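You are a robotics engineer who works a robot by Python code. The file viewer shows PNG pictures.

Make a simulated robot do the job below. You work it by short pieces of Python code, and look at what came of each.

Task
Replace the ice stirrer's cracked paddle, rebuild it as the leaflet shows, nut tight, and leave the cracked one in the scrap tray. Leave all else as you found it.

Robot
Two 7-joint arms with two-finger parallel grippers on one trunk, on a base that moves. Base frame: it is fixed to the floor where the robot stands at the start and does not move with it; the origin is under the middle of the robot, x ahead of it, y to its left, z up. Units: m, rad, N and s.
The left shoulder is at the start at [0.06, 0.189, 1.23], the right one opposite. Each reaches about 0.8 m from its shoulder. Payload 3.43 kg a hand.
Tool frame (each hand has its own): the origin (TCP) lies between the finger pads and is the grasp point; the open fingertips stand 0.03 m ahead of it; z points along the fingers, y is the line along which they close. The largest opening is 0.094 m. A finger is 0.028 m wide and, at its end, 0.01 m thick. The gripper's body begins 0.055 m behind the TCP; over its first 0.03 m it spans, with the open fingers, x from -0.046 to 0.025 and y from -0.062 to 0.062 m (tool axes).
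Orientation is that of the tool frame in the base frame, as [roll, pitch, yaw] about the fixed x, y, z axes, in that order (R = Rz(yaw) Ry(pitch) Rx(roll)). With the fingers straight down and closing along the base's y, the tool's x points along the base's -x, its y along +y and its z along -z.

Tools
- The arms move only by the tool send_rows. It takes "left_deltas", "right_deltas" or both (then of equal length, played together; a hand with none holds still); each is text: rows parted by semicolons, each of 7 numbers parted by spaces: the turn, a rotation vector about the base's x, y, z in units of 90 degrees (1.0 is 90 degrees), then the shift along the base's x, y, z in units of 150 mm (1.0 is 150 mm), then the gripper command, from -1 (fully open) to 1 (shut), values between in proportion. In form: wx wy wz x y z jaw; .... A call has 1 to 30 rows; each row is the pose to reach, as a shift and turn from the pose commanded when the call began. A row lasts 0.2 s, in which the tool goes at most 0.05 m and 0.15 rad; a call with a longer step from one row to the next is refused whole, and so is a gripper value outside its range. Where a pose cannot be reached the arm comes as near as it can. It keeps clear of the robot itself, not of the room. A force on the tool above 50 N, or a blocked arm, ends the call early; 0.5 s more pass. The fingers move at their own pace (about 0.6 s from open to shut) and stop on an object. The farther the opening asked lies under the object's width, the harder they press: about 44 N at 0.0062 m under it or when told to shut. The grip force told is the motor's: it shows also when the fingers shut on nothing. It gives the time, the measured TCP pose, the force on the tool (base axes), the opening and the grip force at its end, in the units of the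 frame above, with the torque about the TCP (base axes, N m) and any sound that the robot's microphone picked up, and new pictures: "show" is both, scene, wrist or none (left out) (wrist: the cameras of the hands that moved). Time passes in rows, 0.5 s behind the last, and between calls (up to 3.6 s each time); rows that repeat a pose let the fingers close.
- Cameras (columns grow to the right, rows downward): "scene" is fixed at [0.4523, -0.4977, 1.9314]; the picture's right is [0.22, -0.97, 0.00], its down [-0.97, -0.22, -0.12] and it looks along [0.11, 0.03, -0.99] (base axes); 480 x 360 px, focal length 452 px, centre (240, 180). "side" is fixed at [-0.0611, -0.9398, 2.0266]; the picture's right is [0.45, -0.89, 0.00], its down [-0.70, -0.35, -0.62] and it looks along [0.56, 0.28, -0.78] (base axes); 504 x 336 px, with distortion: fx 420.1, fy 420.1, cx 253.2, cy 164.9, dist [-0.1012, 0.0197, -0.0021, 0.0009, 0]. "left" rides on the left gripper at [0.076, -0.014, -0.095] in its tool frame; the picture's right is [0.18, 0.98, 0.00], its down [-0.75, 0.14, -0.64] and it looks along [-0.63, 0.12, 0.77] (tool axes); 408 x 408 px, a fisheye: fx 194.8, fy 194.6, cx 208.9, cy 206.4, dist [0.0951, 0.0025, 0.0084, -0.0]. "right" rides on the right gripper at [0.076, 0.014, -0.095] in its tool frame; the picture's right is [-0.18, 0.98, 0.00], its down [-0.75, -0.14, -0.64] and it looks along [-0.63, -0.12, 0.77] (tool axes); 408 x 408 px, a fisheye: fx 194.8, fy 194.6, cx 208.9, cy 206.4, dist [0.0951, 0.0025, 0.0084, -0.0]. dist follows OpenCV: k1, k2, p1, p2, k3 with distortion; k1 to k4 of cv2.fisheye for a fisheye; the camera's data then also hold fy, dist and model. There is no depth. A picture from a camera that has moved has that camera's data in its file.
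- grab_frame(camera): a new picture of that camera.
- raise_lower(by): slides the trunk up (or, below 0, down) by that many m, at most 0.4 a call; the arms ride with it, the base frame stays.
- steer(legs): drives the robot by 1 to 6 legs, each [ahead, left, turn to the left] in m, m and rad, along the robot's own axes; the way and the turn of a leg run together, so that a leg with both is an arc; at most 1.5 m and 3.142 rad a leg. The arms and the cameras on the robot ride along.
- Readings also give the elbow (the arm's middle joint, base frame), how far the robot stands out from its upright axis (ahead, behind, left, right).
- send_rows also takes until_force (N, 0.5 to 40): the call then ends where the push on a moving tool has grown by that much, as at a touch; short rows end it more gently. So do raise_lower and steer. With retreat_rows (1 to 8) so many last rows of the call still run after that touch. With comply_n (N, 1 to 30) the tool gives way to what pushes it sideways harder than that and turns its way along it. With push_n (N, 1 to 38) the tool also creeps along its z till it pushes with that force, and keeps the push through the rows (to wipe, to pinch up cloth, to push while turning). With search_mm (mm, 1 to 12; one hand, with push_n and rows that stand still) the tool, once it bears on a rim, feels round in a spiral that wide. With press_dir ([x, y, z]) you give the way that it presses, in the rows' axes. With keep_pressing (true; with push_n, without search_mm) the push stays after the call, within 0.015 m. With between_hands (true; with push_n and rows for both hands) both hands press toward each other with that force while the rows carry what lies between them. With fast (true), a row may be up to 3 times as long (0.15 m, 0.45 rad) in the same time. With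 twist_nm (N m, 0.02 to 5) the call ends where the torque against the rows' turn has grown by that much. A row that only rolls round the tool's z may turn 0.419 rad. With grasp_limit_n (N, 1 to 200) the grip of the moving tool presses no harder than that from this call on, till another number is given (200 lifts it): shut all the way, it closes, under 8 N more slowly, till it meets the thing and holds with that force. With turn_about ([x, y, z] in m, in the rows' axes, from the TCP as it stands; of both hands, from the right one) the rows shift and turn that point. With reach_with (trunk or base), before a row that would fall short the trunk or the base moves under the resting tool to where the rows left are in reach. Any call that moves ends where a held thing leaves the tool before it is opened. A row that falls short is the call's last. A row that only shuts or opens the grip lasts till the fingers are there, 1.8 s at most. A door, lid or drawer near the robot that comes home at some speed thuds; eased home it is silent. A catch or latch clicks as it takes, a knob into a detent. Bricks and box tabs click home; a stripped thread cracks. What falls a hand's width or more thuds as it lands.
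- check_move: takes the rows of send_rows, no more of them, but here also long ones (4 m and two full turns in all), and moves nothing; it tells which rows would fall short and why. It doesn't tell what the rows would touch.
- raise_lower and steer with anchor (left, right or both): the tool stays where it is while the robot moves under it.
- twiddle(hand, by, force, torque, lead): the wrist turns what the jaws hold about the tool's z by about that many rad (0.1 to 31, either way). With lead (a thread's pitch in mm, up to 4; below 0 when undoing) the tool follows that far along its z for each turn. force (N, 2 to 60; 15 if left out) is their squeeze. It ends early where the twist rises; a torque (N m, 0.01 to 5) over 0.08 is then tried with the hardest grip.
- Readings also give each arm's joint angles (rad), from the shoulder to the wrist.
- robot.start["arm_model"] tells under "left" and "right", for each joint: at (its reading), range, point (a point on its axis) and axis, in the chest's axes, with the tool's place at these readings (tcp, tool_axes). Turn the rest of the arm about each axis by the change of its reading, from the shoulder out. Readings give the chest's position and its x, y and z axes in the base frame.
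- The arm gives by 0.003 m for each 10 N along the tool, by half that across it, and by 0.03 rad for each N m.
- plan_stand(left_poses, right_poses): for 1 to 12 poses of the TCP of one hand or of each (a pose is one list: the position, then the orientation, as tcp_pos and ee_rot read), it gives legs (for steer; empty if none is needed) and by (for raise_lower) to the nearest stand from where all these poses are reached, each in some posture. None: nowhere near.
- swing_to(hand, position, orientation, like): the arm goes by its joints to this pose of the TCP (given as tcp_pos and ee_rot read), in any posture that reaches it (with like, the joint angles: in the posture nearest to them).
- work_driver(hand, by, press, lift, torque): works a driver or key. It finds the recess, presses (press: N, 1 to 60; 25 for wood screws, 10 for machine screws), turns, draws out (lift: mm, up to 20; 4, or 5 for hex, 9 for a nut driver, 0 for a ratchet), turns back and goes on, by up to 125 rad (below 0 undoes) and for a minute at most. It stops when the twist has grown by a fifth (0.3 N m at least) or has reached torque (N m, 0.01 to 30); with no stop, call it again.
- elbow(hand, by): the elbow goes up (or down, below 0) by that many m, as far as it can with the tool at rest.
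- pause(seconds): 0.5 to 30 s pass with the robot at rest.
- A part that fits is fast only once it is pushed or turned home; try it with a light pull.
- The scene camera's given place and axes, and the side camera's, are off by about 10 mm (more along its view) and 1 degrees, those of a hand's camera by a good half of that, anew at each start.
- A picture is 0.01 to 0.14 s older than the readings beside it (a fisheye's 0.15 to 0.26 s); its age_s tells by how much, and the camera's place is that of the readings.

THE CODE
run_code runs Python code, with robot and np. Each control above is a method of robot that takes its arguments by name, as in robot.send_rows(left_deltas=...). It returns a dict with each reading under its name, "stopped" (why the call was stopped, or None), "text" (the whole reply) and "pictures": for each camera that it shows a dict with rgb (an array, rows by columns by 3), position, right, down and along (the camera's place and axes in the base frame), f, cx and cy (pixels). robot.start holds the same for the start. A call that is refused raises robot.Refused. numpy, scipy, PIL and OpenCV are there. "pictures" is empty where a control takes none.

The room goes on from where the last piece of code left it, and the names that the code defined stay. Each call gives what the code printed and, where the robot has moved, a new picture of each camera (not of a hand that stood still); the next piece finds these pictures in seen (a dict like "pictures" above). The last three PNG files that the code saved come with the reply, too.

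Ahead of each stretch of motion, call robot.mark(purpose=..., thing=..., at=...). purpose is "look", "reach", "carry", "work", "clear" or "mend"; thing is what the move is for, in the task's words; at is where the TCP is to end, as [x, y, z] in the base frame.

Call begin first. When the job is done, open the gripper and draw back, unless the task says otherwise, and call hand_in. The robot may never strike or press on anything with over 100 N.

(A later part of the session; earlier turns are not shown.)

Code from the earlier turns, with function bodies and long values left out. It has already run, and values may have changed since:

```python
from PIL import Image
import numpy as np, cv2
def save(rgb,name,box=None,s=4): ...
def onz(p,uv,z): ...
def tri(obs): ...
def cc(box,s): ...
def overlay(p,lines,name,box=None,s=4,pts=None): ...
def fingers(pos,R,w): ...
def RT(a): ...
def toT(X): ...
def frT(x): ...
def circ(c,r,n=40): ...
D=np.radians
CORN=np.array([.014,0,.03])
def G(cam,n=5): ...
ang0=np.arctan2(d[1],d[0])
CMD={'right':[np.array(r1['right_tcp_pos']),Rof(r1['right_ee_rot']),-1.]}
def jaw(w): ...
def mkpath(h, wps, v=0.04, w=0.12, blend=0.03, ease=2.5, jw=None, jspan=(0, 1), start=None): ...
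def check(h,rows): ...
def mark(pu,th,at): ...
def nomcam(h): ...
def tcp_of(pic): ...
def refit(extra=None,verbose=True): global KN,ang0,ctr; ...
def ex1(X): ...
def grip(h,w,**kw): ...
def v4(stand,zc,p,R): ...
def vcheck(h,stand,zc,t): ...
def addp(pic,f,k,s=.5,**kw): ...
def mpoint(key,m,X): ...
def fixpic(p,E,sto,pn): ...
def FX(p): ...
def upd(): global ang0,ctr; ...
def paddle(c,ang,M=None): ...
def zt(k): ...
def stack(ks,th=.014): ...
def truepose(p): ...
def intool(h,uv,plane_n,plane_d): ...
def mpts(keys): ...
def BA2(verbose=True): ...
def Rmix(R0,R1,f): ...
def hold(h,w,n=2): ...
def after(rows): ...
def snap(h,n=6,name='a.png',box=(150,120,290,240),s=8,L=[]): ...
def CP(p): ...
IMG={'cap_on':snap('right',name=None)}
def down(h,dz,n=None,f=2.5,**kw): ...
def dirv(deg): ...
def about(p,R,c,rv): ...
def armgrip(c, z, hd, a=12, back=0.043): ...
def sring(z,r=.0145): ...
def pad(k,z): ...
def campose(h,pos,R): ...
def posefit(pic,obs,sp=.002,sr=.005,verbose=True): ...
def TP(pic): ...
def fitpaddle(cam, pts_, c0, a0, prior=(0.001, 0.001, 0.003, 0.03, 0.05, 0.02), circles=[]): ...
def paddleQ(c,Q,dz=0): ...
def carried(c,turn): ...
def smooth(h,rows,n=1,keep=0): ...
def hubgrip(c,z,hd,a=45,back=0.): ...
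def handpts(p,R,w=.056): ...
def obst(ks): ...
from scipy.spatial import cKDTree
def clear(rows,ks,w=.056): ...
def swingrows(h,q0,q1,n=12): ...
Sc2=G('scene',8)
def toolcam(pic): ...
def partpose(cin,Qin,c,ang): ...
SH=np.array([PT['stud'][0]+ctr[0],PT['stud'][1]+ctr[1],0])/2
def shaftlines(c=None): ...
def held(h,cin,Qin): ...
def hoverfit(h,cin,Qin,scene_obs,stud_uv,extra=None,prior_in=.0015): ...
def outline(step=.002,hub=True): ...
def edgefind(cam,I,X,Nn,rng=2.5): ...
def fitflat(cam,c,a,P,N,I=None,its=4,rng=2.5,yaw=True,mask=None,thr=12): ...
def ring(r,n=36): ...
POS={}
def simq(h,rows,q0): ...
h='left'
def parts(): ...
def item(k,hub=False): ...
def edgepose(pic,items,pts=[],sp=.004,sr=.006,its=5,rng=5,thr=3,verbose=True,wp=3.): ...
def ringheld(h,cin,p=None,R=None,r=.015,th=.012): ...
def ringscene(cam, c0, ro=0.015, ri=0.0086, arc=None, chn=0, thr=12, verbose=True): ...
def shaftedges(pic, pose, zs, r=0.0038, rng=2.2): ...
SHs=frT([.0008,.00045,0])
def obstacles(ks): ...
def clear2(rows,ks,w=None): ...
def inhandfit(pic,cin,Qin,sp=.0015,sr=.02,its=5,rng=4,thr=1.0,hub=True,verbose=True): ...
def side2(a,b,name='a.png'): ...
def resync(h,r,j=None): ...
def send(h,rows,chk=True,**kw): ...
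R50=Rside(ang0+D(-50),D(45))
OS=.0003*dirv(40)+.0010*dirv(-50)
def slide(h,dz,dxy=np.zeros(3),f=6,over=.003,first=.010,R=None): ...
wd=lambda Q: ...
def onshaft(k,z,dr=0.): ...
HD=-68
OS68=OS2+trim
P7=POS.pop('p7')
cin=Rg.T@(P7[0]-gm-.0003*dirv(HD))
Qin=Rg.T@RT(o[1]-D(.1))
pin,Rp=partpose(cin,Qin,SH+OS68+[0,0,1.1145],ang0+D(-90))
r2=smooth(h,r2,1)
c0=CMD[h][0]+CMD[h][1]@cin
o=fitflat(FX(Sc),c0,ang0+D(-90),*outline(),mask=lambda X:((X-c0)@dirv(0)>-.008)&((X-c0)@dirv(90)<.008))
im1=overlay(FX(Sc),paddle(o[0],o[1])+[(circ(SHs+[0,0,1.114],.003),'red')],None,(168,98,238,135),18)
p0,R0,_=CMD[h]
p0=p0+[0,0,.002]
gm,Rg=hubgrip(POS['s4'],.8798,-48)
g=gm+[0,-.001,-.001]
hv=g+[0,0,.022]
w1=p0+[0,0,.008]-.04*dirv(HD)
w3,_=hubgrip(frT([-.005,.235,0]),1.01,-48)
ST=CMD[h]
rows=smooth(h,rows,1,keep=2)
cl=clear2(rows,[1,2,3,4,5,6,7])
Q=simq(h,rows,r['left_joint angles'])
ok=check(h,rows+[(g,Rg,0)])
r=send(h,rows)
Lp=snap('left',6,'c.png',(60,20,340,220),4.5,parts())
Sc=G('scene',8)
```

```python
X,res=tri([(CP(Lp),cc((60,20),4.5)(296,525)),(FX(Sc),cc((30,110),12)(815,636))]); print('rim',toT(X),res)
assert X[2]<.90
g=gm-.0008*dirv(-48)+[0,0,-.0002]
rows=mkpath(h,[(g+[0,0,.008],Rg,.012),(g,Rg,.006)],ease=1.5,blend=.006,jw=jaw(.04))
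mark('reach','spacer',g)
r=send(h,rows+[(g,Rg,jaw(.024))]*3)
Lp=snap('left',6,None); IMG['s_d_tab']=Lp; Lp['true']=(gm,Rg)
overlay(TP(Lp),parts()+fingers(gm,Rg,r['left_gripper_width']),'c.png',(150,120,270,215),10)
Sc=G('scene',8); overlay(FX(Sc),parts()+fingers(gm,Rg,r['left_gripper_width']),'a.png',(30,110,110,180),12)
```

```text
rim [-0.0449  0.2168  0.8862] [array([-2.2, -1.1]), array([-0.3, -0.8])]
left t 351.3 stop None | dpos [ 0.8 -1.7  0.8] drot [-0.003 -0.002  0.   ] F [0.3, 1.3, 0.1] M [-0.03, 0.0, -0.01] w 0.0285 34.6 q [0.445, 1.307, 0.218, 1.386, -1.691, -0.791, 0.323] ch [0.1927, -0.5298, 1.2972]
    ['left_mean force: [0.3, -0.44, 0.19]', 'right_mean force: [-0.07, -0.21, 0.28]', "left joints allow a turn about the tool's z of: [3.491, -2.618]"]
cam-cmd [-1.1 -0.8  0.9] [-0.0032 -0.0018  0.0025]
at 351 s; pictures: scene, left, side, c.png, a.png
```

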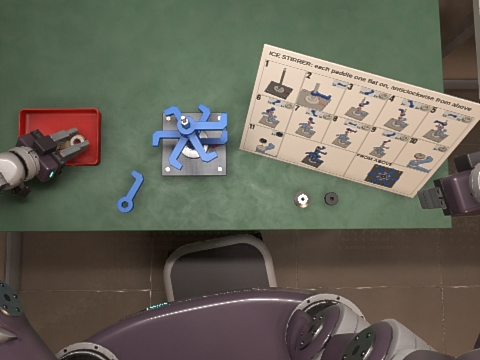

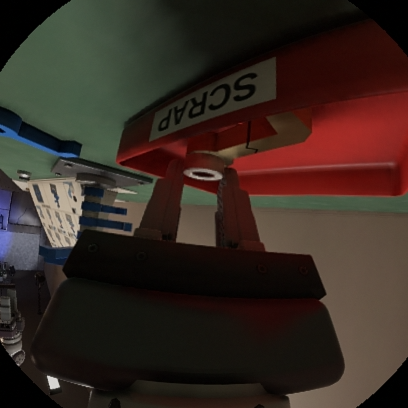

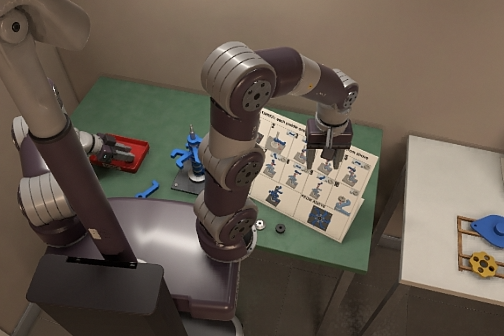

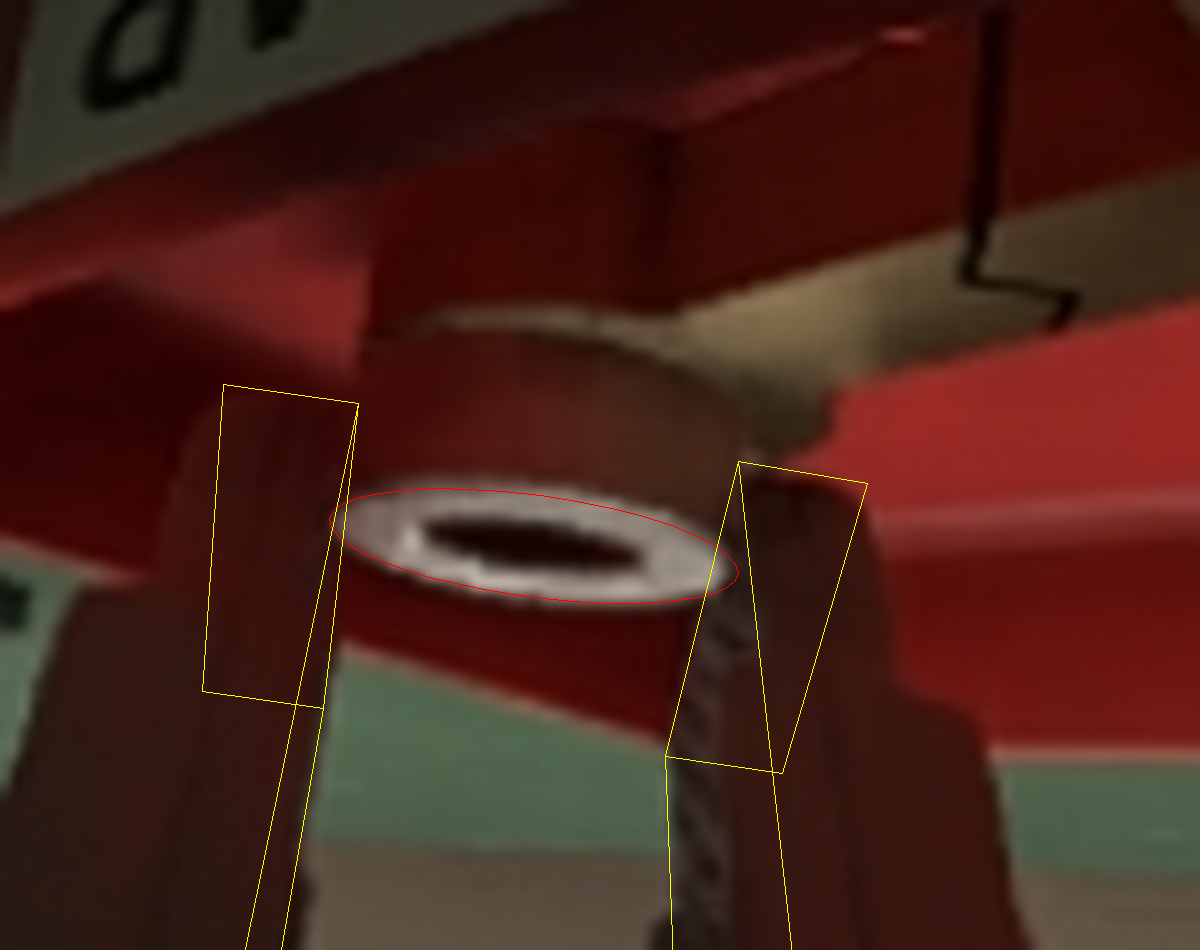

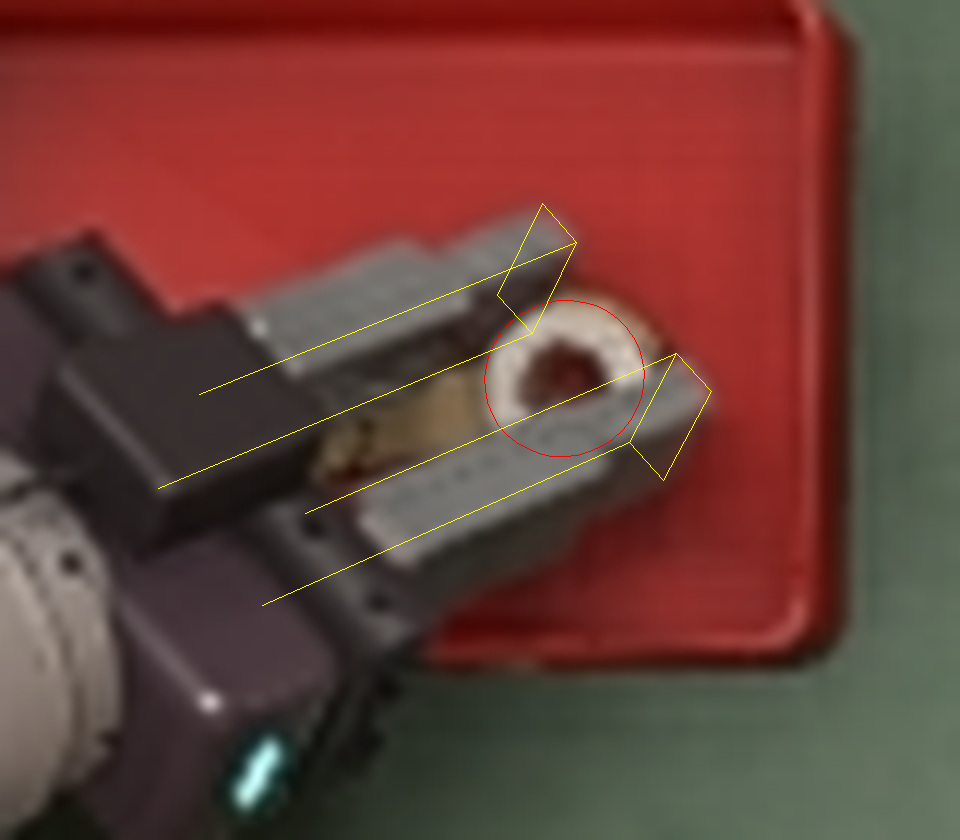

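```python
S4=POS.pop('s4'); cin=Rg.T@(S4-gm)
pin=SH+OS+[0,0,1.1145]-R50@cin
mid=frT([0,.15,0]); mid[2]=pin[2]+.02
r2=mkpath(h,[(g+[0,0,.06],Rg,.025),(mid,R50,.045),(pin+[0,0,.047],R50,.04),(pin+[0,0,.024],R50,.009),(pin,R50,.007)],blend=[.03,.08,.012,.002])
r2=smooth(h,r2,1); cl=clear2(r2,[1,2,3,4,5,6,7]); print(cl,[np.round(toT(p+R@cin),3).tolist() for p,R,j in r2])
mark('carry','spacer',pin-[0,0,.044])
r=send(h,r2)
Sc=G('scene',8); Lp=snap('left',6,'c.png',(160,100,250,200),10,ringheld(h,cin)+shaftlines())
overlay(FX(Sc),[],'a.png',(170,105,200,135),30)
cR=ringscene(FX(Sc),CMD[h][0]+CMD[h][1]@cin,arc=(-75,110))
```

```text
[165, 161, 153, 141, 125, 118, 121, 118, 91, 66, 45, 36, 32, 25, 18, 13, 11, 11, 11] [[0.002, 0.264, 0.896], [0.002, 0.264, 0.911], [0.002, 0.261, 0.934], [0.002, 0.251, 0.964], [0.003, 0.23, 1.0], [0.004, 0.206, 1.037], [0.005, 0.18, 1.074], [0.006, 0.151, 1.106], [0.006, 0.117, 1.13], [0.004, 0.08, 1.144], [0.003, 0.041, 1.153], [0.002, 0.011, 1.155], [0.001, 0.0, 1.15], [0.001, -0.0, 1.141], [0.001, -0.0, 1.134], [0.001, -0.0, 1.127], [0.001, -0.0, 1.121], [0.001, -0.0, 1.117], [0.001, -0.0, 1.114]]
left t 356.0 stop None | dpos [ 0.2 -0.6  0.1] drot [-0.     0.001 -0.002] F [0.2, -0.7, 0.9] M [-0.01, -0.01, -0.02] w 0.0285 34.4 q [-0.239, 0.538, 0.215, 2.059, -1.154, -0.602, 0.431] ch [0.1918, -0.532, 1.2979]
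    ["left joints allow a turn about the tool's z of: [4.189, -2.618]"]
cam-cmd [-0.4 -0.2  0.8] [ 0.0003 -0.0002 -0.0022]
ring T [   0.7    0.6 1114.5] rms 0.19 62 bias -0.10
at 356 s; pictures: scene, left, side, c.png, a.png
```

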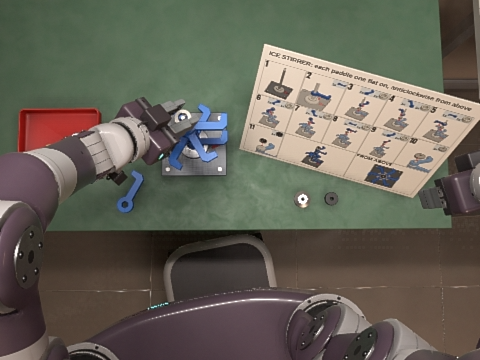

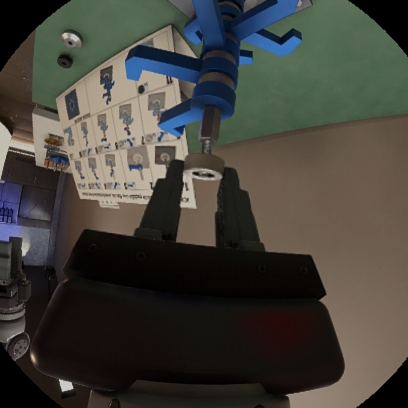

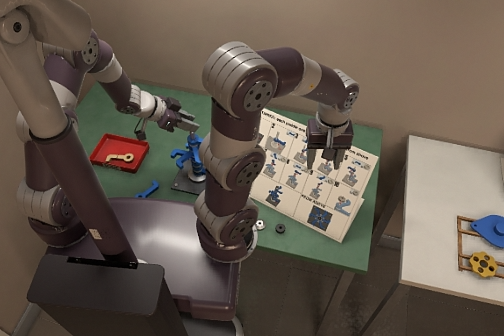

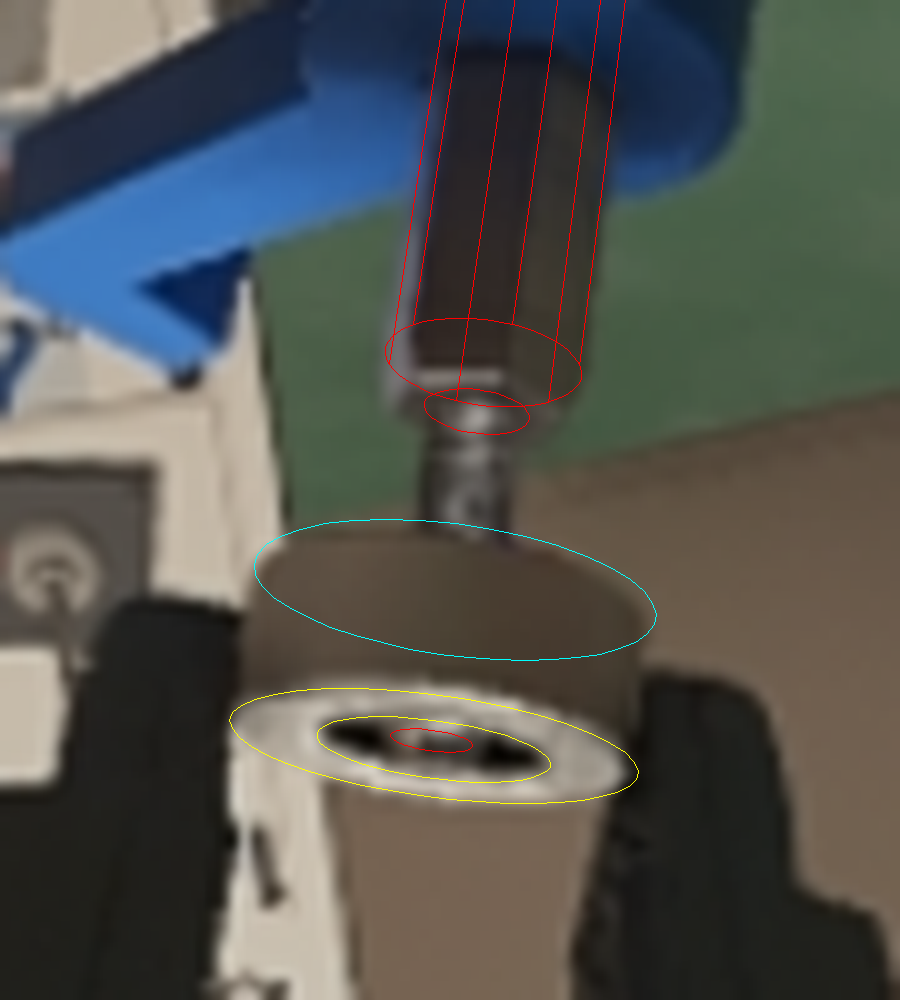

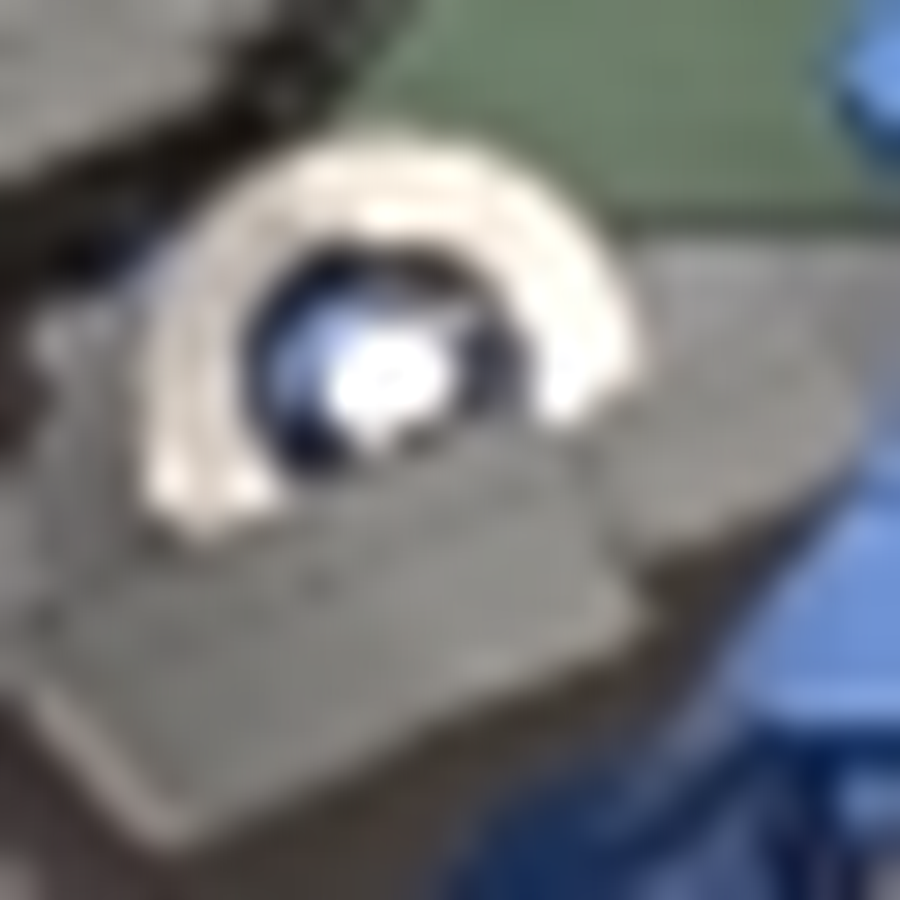

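```python
mark('carry','spacer',CMD[h][0]-[0,0,.0445])
r=slide(h,.0442)
print(CMD[h][0]+CMD[h][1]@cin)
Lp=snap('left',6,'c.png',(140,80,270,210),8,ringheld(h,cin)+shaftlines())
o=fitflat(FX(Sc),*POS['p8'],*outline()); print(toT(o[0]),np.degrees(o[1]-ang0),o[2:],toT(POS['p8'][0]))
```

```text
left t 359.1 stop None | dpos [ 1.1 -0.9  2.2] drot [-0.    -0.002 -0.001] F [-1.0, 2.8, 3.3] M [0.04, -0.02, -0.02] w 0.0285 34.2 q [-0.243, 0.635, 0.297, 1.988, -1.016, -0.651, 0.265] ch [0.1913, -0.5318, 1.298]
    ["left joints allow a turn about the tool's z of: [4.014, -2.793]"]
[ 0.63   -0.3777  1.0673]
cam-cmd [ 0.4 -0.9  3.4] [-0.0006 -0.001  -0.0009]
[-0.1412  0.1563  0.874 ] -29.563781448171547 (0.1813826254166111, 120, np.float64(-0.10628272845289752)) [-0.1412  0.1561  0.874 ]
at 359 s; pictures: scene, left, side, c.png
```

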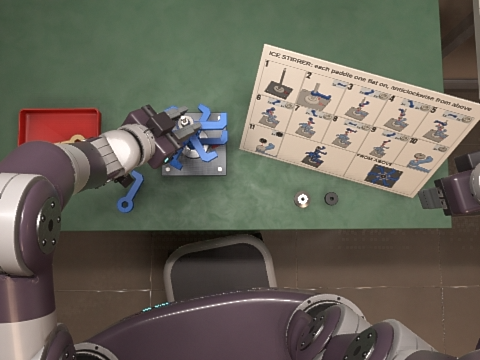

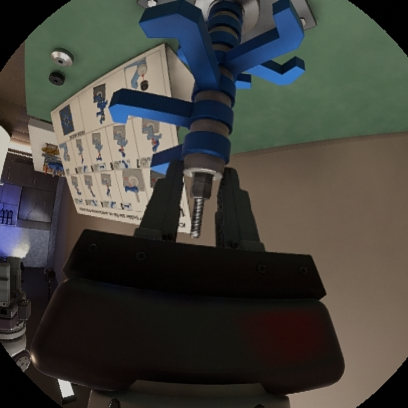

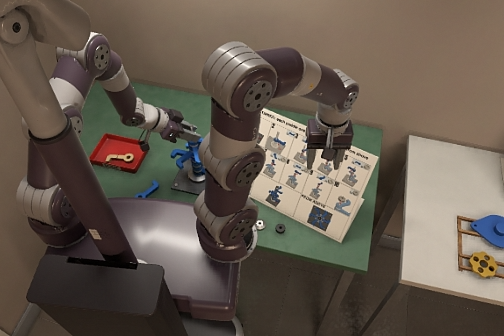

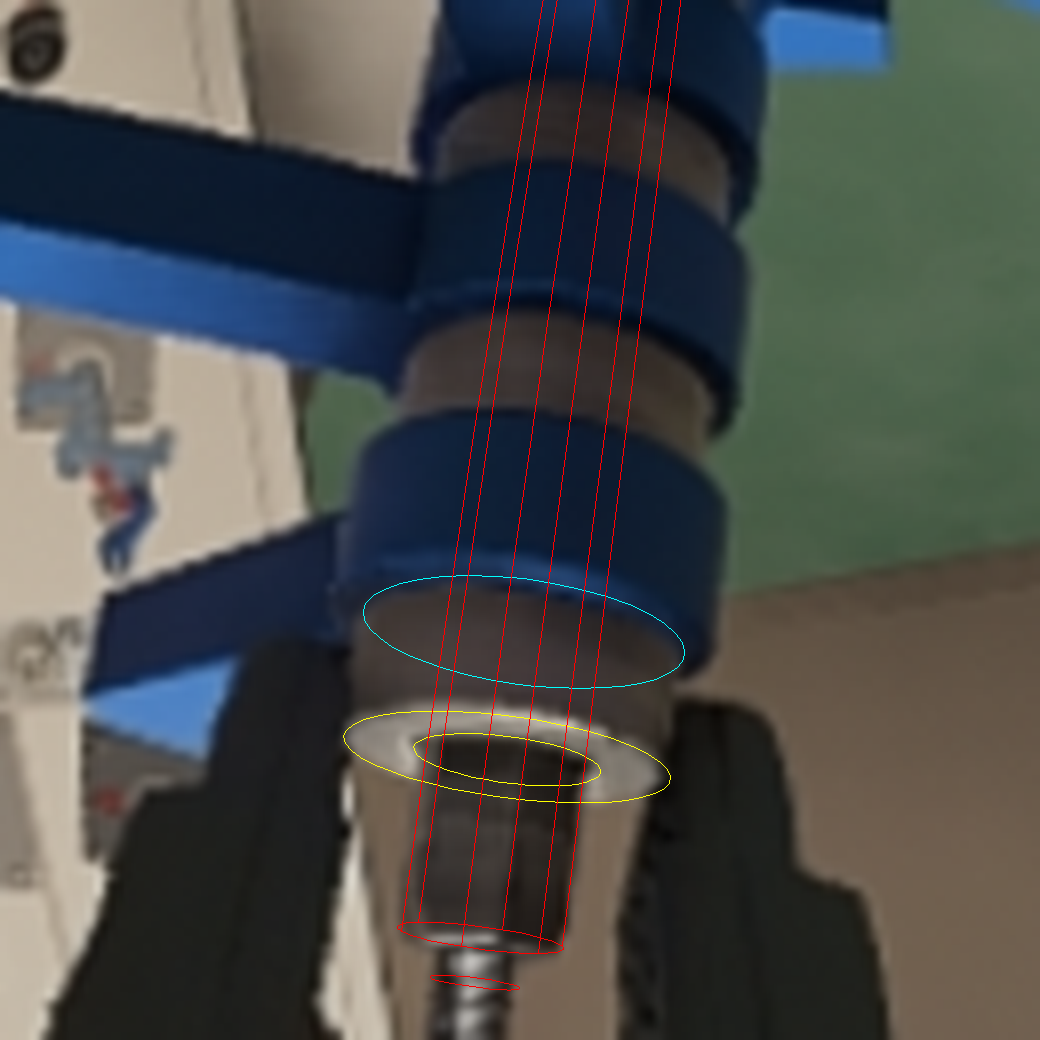

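```python
POS['p8']=(o[0],o[1])
p0,R0,_=CMD[h]; p0=p0+[0,0,.0028]
gm,Rg=hubgrip(POS['p8'][0],.8632,-50); g=gm+[.0005,-.0003,-.001]
w1=p0+[0,0,.008]-.045*dirv(-50)
w3,_=hubgrip(frT([-.135,.15,0]),1.02,-50)
rows=mkpath(h,[(w1,R0,.025),(w3,Rg,.045),(g+[0,0,.02],Rg,.04),(g,Rg,.007)],blend=[.02,.06,.01],start=[p0,R0,jaw(.046)],jw=jaw(.052),jspan=(.2,.6))
ST=CMD[h]; CMD[h]=[p0,R0,jaw(.046)]; rows=smooth(h,rows,1,keep=2); CMD[h]=ST
cl=clear2(rows,[1,2,3,4,5,6,7]); Q=simq(h,rows,r['left_joint angles']); print(len(rows),cl,wd(Q),np.round(Q[-1],2))
assert min(cl[2:])>=12 and min(wd(Q))>235 and check(h,rows)
mark('clear','spacer',w1)
r=send(h,[(p0,R0,jaw(.046))]*2,chk=False)
mark('reach','paddle 8',g)
r=send(h,rows+[(g,Rg,jaw(.029))]*3)
Lp=snap('left',6,None); IMG['p8_tab2']=Lp; Lp['true']=(gm,Rg)
overlay(TP(Lp),parts()+fingers(gm,Rg,r['left_gripper_width']),'c.png',(150,120,270,215),10)
Sc=G('scene',8); overlay(FX(Sc),parts()+fingers(gm,Rg,r['left_gripper_width']),'a.png',(90,160,160,230),12)
o=fitflat(FX(Sc),*POS['p8'],*outline(),mask=lambda X:((X-POS['p8'][0])@dirv(-50)>.006)&((X-POS['p8'][0])@dirv(40)>-.006)); print(toT(o[0]),np.degrees(o[1]-ang0),o[2:])
```

```text
14 [6, 13, 30, 52, 64, 82, 100, 110, 117, 128, 136, 139, 141, 142] [382, 375, 361, 341, 318, 298, 283, 277, 275, 274, 274, 274, 274, 274] [ 0.43  1.13  0.62  1.73 -1.18 -0.87 -0.45  0.  ]
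left t 359.6 stop None | dpos [ 0.6 -0.8 -0.8] drot [-0.001 -0.001 -0.002] F [-0.4, -0.3, 0.0] M [0.02, -0.02, 0.0] w 0.0458 0.1 q [-0.243, 0.632, 0.298, 1.991, -1.014, -0.651, 0.264] ch [0.1921, -0.532, 1.2979]
    ["left joints allow a turn about the tool's z of: [4.014, -2.793]"]
left t 364.5 stop None | dpos [-0.9 -1.6  1.4] drot [-0.001 -0.    -0.004] F [0.4, 0.5, 0.3] M [0.02, -0.08, 0.0] w 0.0342 34.2 q [0.429, 1.108, 0.644, 1.723, -1.185, -0.866, -0.442] ch [0.1927, -0.5295, 1.2976]
    ['left_mean force: [0.25, -0.11, 0.21]', 'right_mean force: [0.01, 0.05, 0.3]', "left joints allow a turn about the tool's z of: [2.967, -3.491]"]
cam-cmd [-0.1 -0.6  0. ] [ 0.0004 -0.0011 -0.0056]
[-0.1417  0.1555  0.874 ] -29.517784153661157 (0.1393147242019064, 78, np.float64(-0.009611616415547326))
at 365 s; pictures: scene, left, side, c.png, a.png
```

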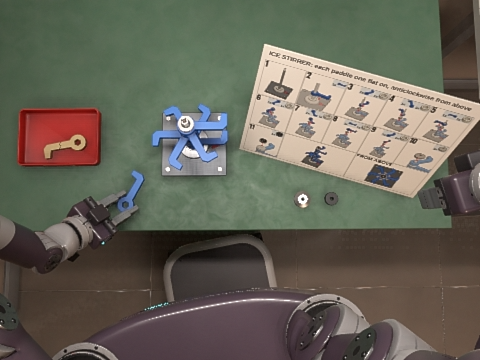

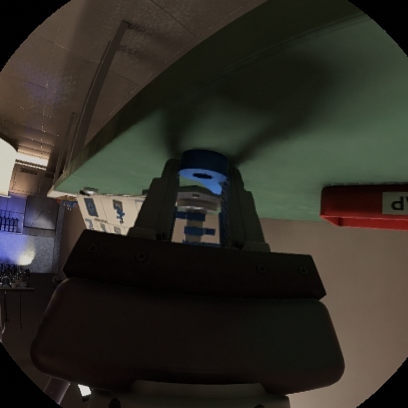

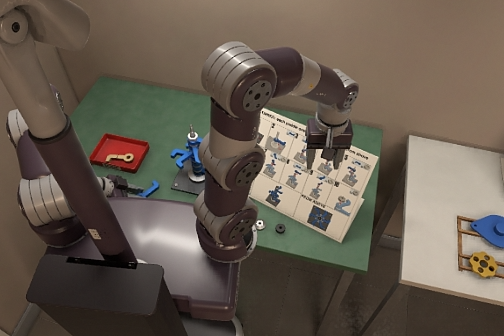

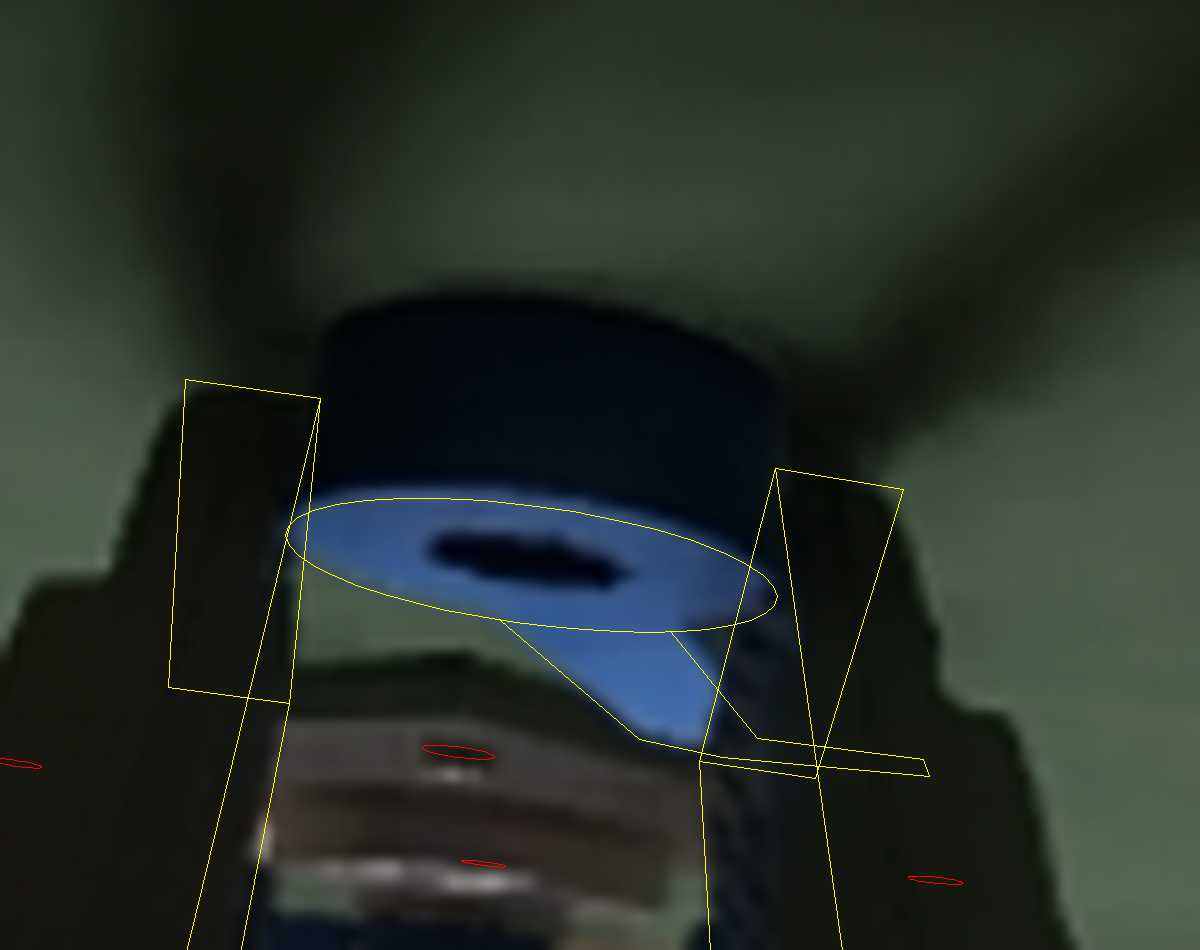

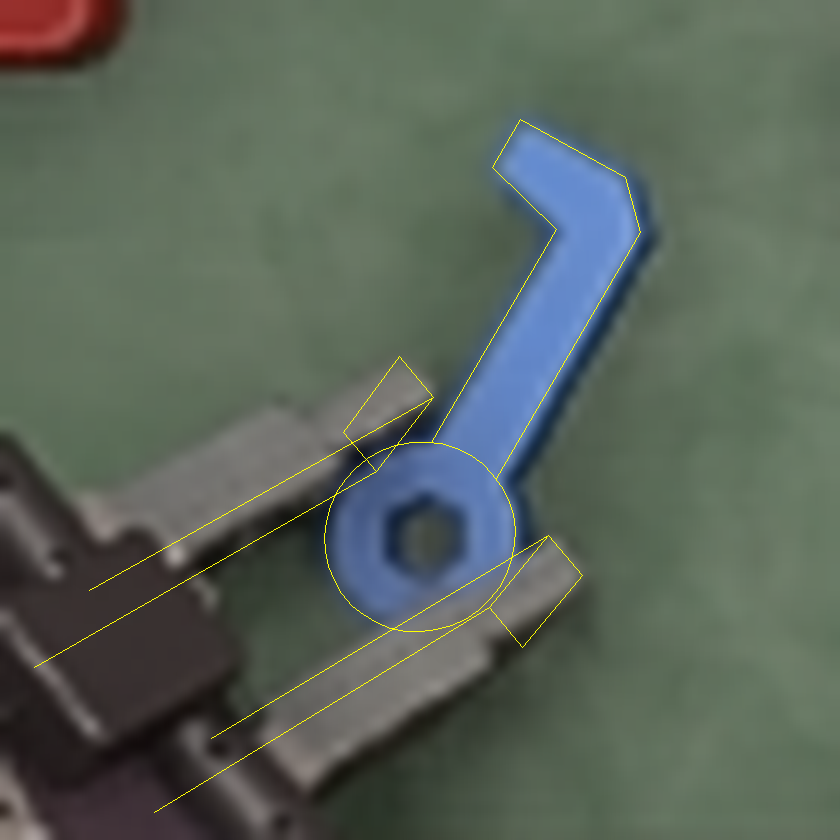

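```python
P8=POS.pop('p8')
cin=Rg.T@(P8[0]-gm-.0005*dirv(-50)-[0,0,.0005]); Qin=Rg.T@RT(o[1]+D(.2))
pin,Rp=partpose(cin,Qin,SH+OS+[0,0,1.1145],ang0+D(-30))
r2=mkpath(h,[(g+[0,0,.03],Rg,.02),(g+[0.0,0,.285],Rg,.043),(pin+[0,0,.049],Rp,.04),(pin+[0,0,.026],Rp,.009),(pin,Rp,.007)],blend=[.01,.10,.012,.002])
r2=smooth(h,r2,1); print(clear2(r2,[1,2,3,4,5,6,7]))
T_=cKDTree(obstacles([1,2,3,4,5,6,7])); Po,_=outline(); Po=Po-[0,0,.014]
pc=[int(1000*T_.query(toT(Po@(R@Qin).T+p+R@cin))[0].min()) for p,R,j in r2]; print(pc); assert min(pc[:-6])>14
mark('carry','paddle 8',pin-[0,0,.031])
r=send(h,r2)
Sc=G('scene',8); Lp=snap('left',6,'c.png',(160,100,250,200),10,held(h,cin,Qin)+shaftlines())
c0=CMD[h][0]+CMD[h][1]@cin
o=fitflat(FX(Sc),c0,ang0+D(-30),*outline(),mask=lambda X:((X-c0)@dirv(20)>-.002)&((X-c0)@dirv(-50)>-.004)); print(toT(o[0])*1000,np.degrees(o[1]-ang0),o[2:])
im1=overlay(FX(Sc),paddle(o[0],o[1])+[(circ(SHs+[0,0,1.114],.003),'red')],None,(165,68,220,135),15); im1.save('a.png')
```

```text
[140, 133, 123, 117, 117, 123, 139, 154, 154, 127, 97, 71, 49, 38, 31, 24, 18, 15, 14, 14, 14]
[119, 109, 91, 70, 65, 77, 94, 114, 100, 73, 48, 39, 37, 34, 29, 23, 19, 16, 16, 16, 16]
left t 369.5 stop None | dpos [-0.1 -2.5  1.4] drot [-0.004  0.001 -0.002] F [0.3, 0.6, -1.1] M [-0.02, 0.0, 0.01] w 0.0342 35.1 q [-0.239, 0.531, 0.237, 2.04, -1.173, -0.606, 0.443] ch [0.1922, -0.5305, 1.2985]
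    ["left joints allow a turn about the tool's z of: [4.189, -2.618]"]
cam-cmd [-0.6 -0.8  1.6] [-0.0024  0.0001 -0.0017]
[   0.6431   -1.5546 1114.5   ] -29.681848337991767 (0.13227762815856142, 84, np.float64(0.009363242430568514))
at 370 s; pictures: scene, left, side, c.png, a.png
```

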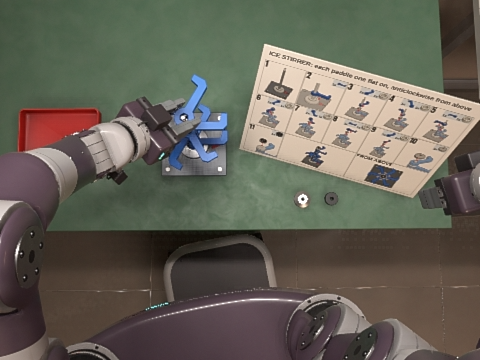

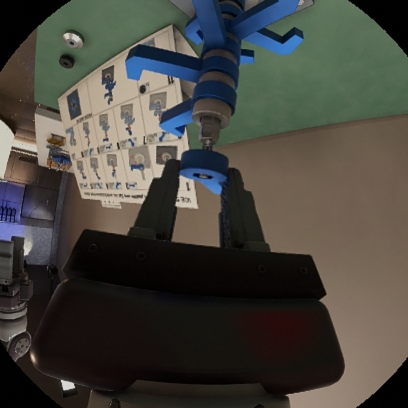

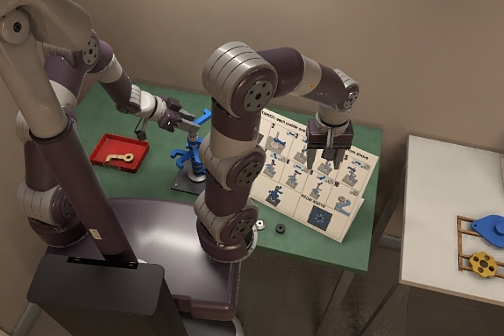

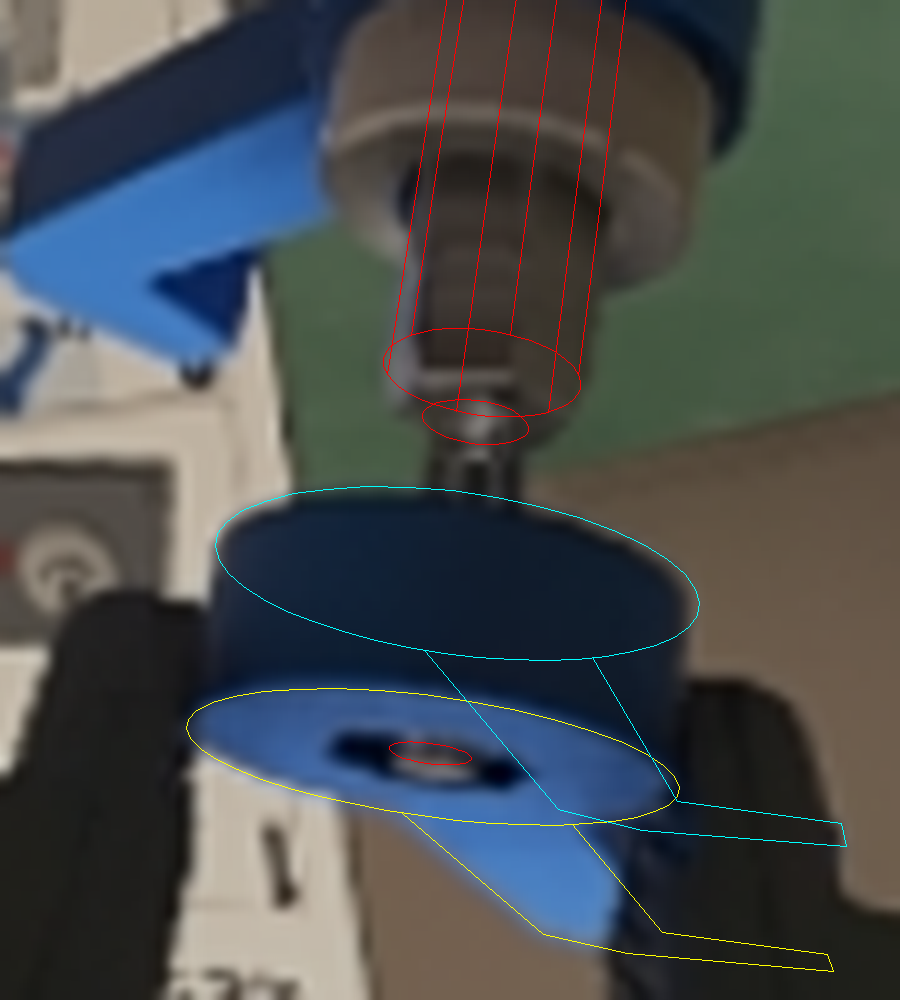

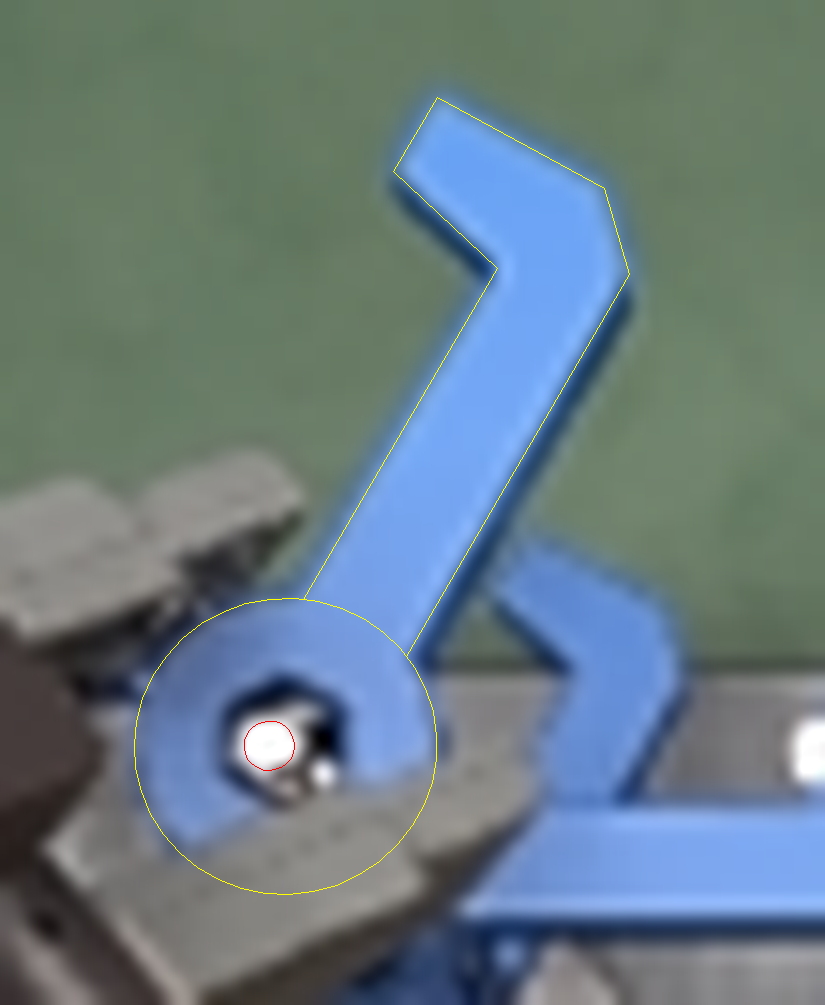

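```python
mark('carry','paddle 8',CMD[h][0]-[0,0,.0305])
r=slide(h,.0305,.0008*dirv(40)-.0014*dirv(-50))
print(CMD[h][0]+CMD[h][1]@cin)
Lp=snap('left',6,'c.png',(140,80,270,230),7,held(h,cin,Qin)+shaftlines())
Sc=G('scene',8); save(Sc['rgb'],'a.png',(285,180,350,220),20)
ims=[Image.fromarray(IMG[k]['rgb']).crop((134,110,274,250)).resize((560,560),Image.LANCZOS) for k in ('cap_on','cap_air','cap_tab')]
W=Image.new('RGB',(1680,560)); [W.paste(im,(560*i,0)) for i,im in enumerate(ims)]; W.save('b.png')
```

```text
left t 371.9 stop None | dpos [-1.7 -1.5  5.2] drot [-0.006 -0.002 -0.004] F [-0.8, -1.0, 4.9] M [0.0, -0.05, -0.03] w 0.034 35.2 q [-0.232, 0.599, 0.295, 1.991, -1.082, -0.644, 0.323] ch [0.191, -0.531, 1.2968]
    ["left joints allow a turn about the tool's z of: [4.014, -2.618]"]
[ 0.6293 -0.3762  1.081 ]
cam-cmd [-0.9 -1.   3.8] [-0.0054 -0.0034 -0.0013]
at 372 s; pictures: scene, left, side, c.png, a.png, b.png
```

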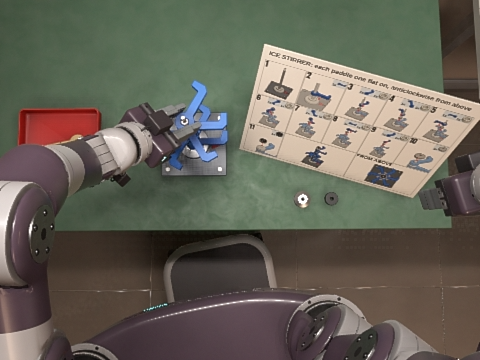

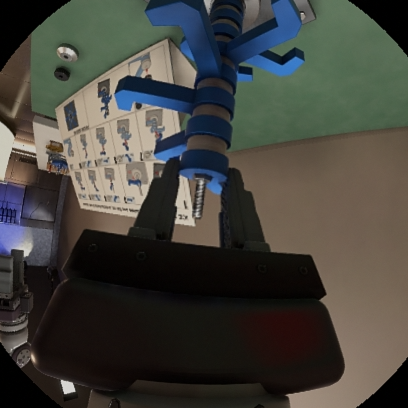

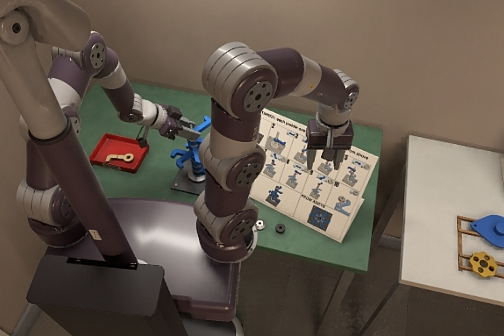

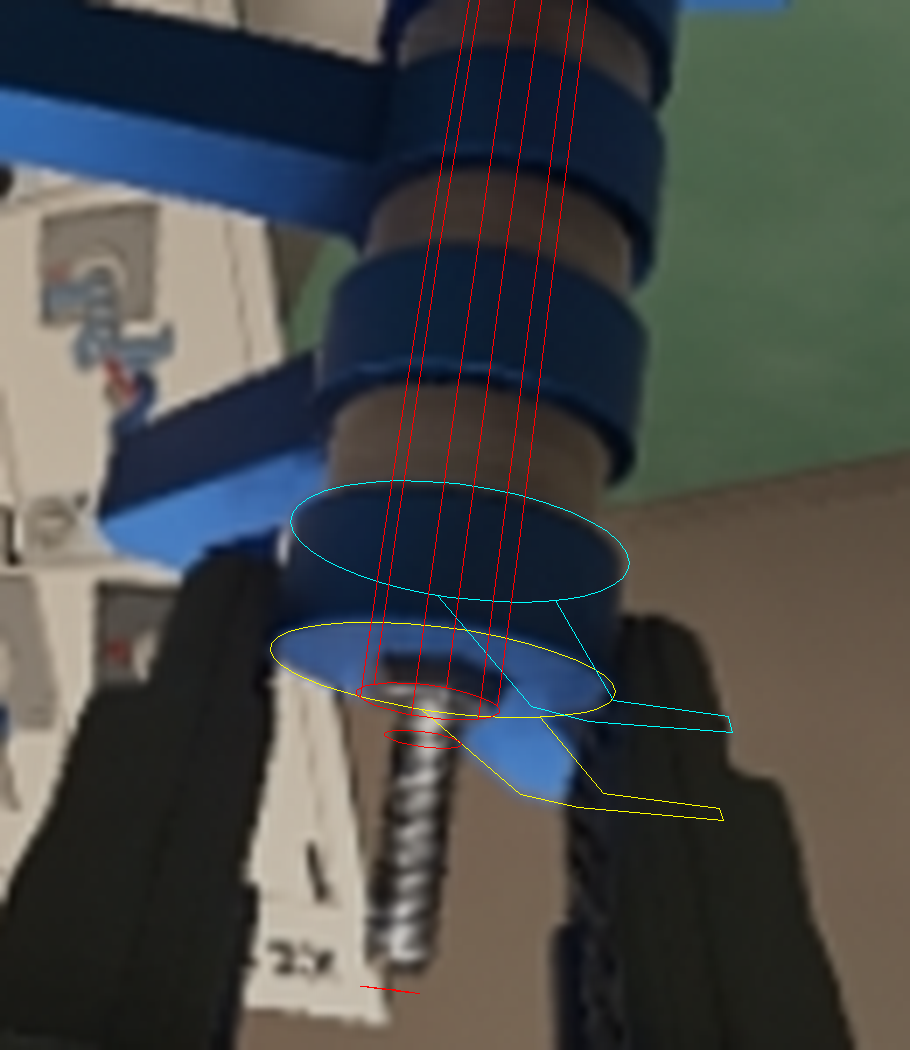

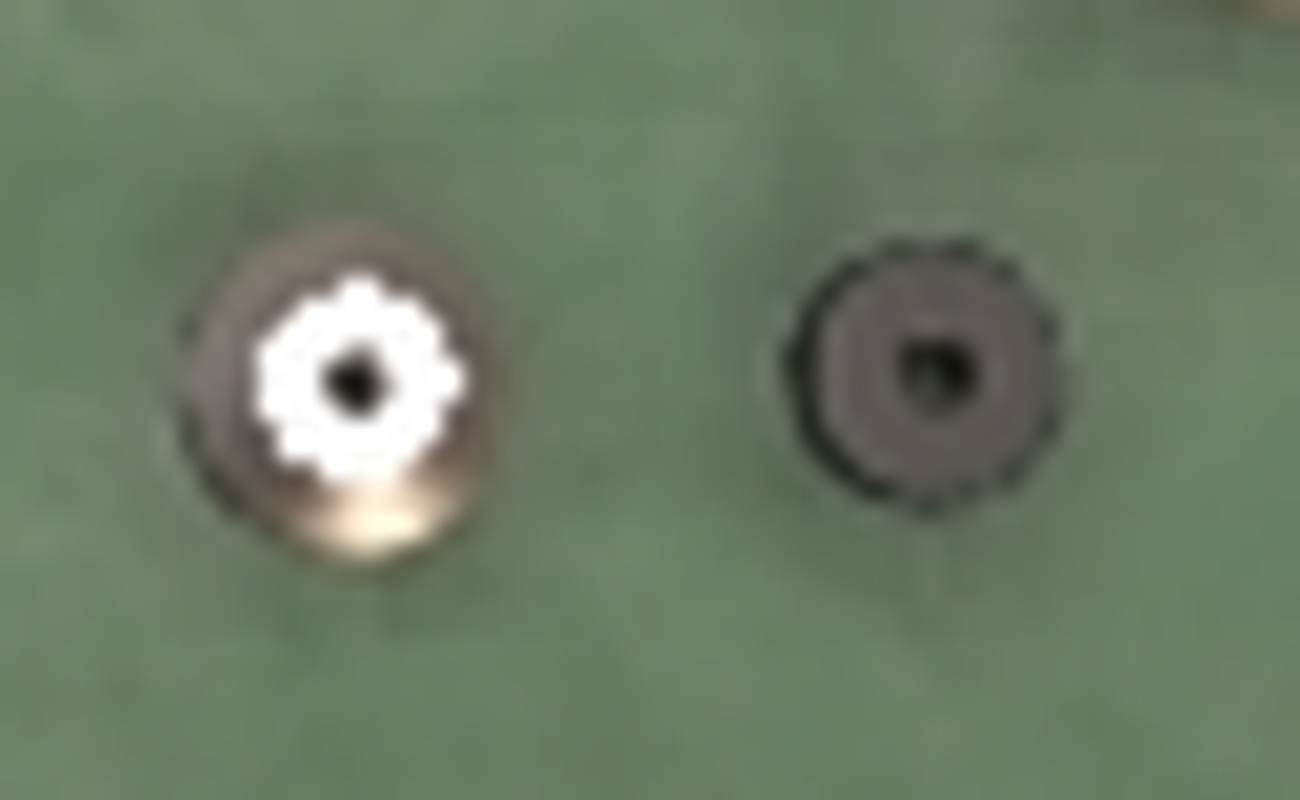

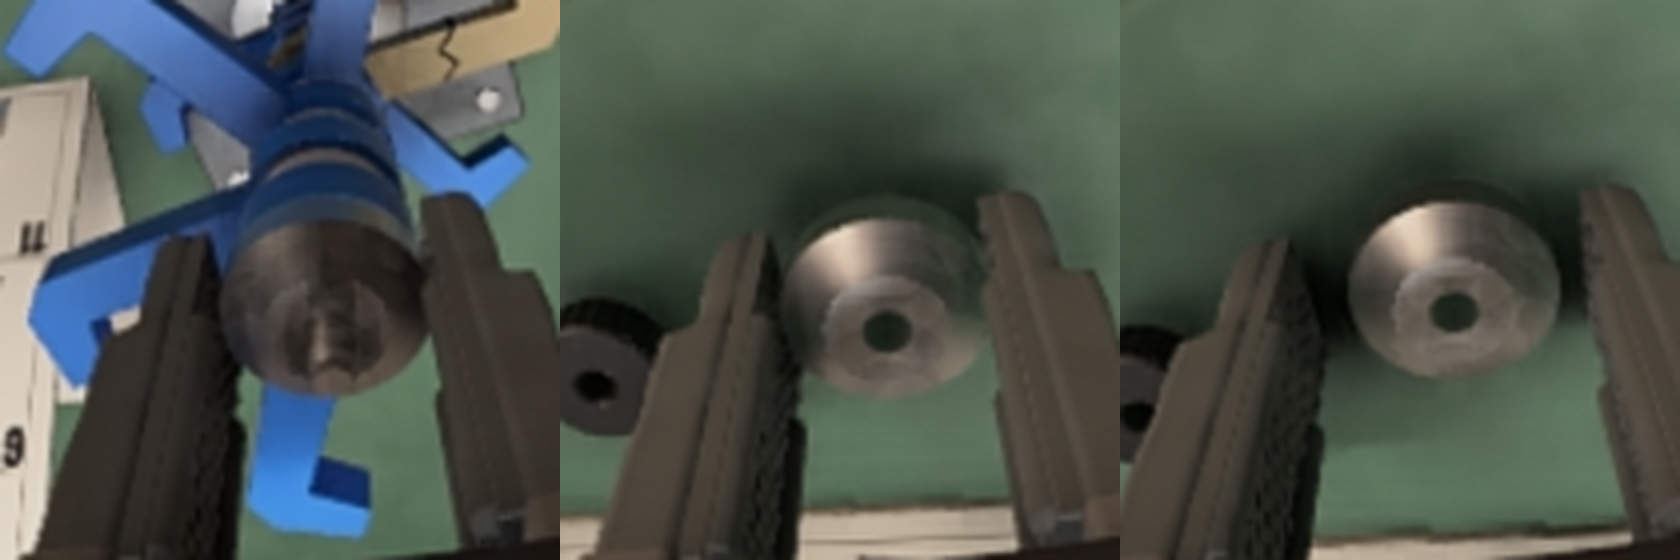

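```python
IMG['p8_on2']=Lp
p0,R0,_=CMD[h]; p0=p0+[0,0,.0035]
rest,_=hubgrip(SH,1.095,-50,back=.19)
rows=mkpath(h,[(p0+[0,0,.008]-.04*dirv(-50),R0,.025),(rest,R50,.04)],blend=.02,start=[p0,R0,jaw(.052)])
mark('clear','paddle 8',rest)
r=send(h,[(p0,R0,jaw(.052))]*2+rows)
Lp=snap('left',8,None); IMG['l_rest0']=Lp
save(Lp['rgb'],'c.png',(160,100,260,200),10)
save(IMG['p8_on']['rgb'],'b.png',(150,110,280,250),7)
Sc=G('scene',8); save(Sc['rgb'],'a.png',(140,70,250,185),9)
```

```text
left t 374.5 stop None | dpos [-0.9 -1.2  0.6] drot [ 0.002  0.    -0.002] F [-0.6, 0.4, -1.0] M [0.0, -0.02, -0.02] w 0.0524 0.0 q [0.353, 0.377, 0.368, 2.323, -1.482, -0.777, 0.101] ch [0.1913, -0.5296, 1.2982]
    ["left joints allow a turn about the tool's z of: [3.491, -2.967]"]
cam-cmd [-1.3 -0.4  0.8] [ 0.0001 -0.0008 -0.0017]
at 374 s; pictures: scene, left, side, c.png, b.png, a.png
```

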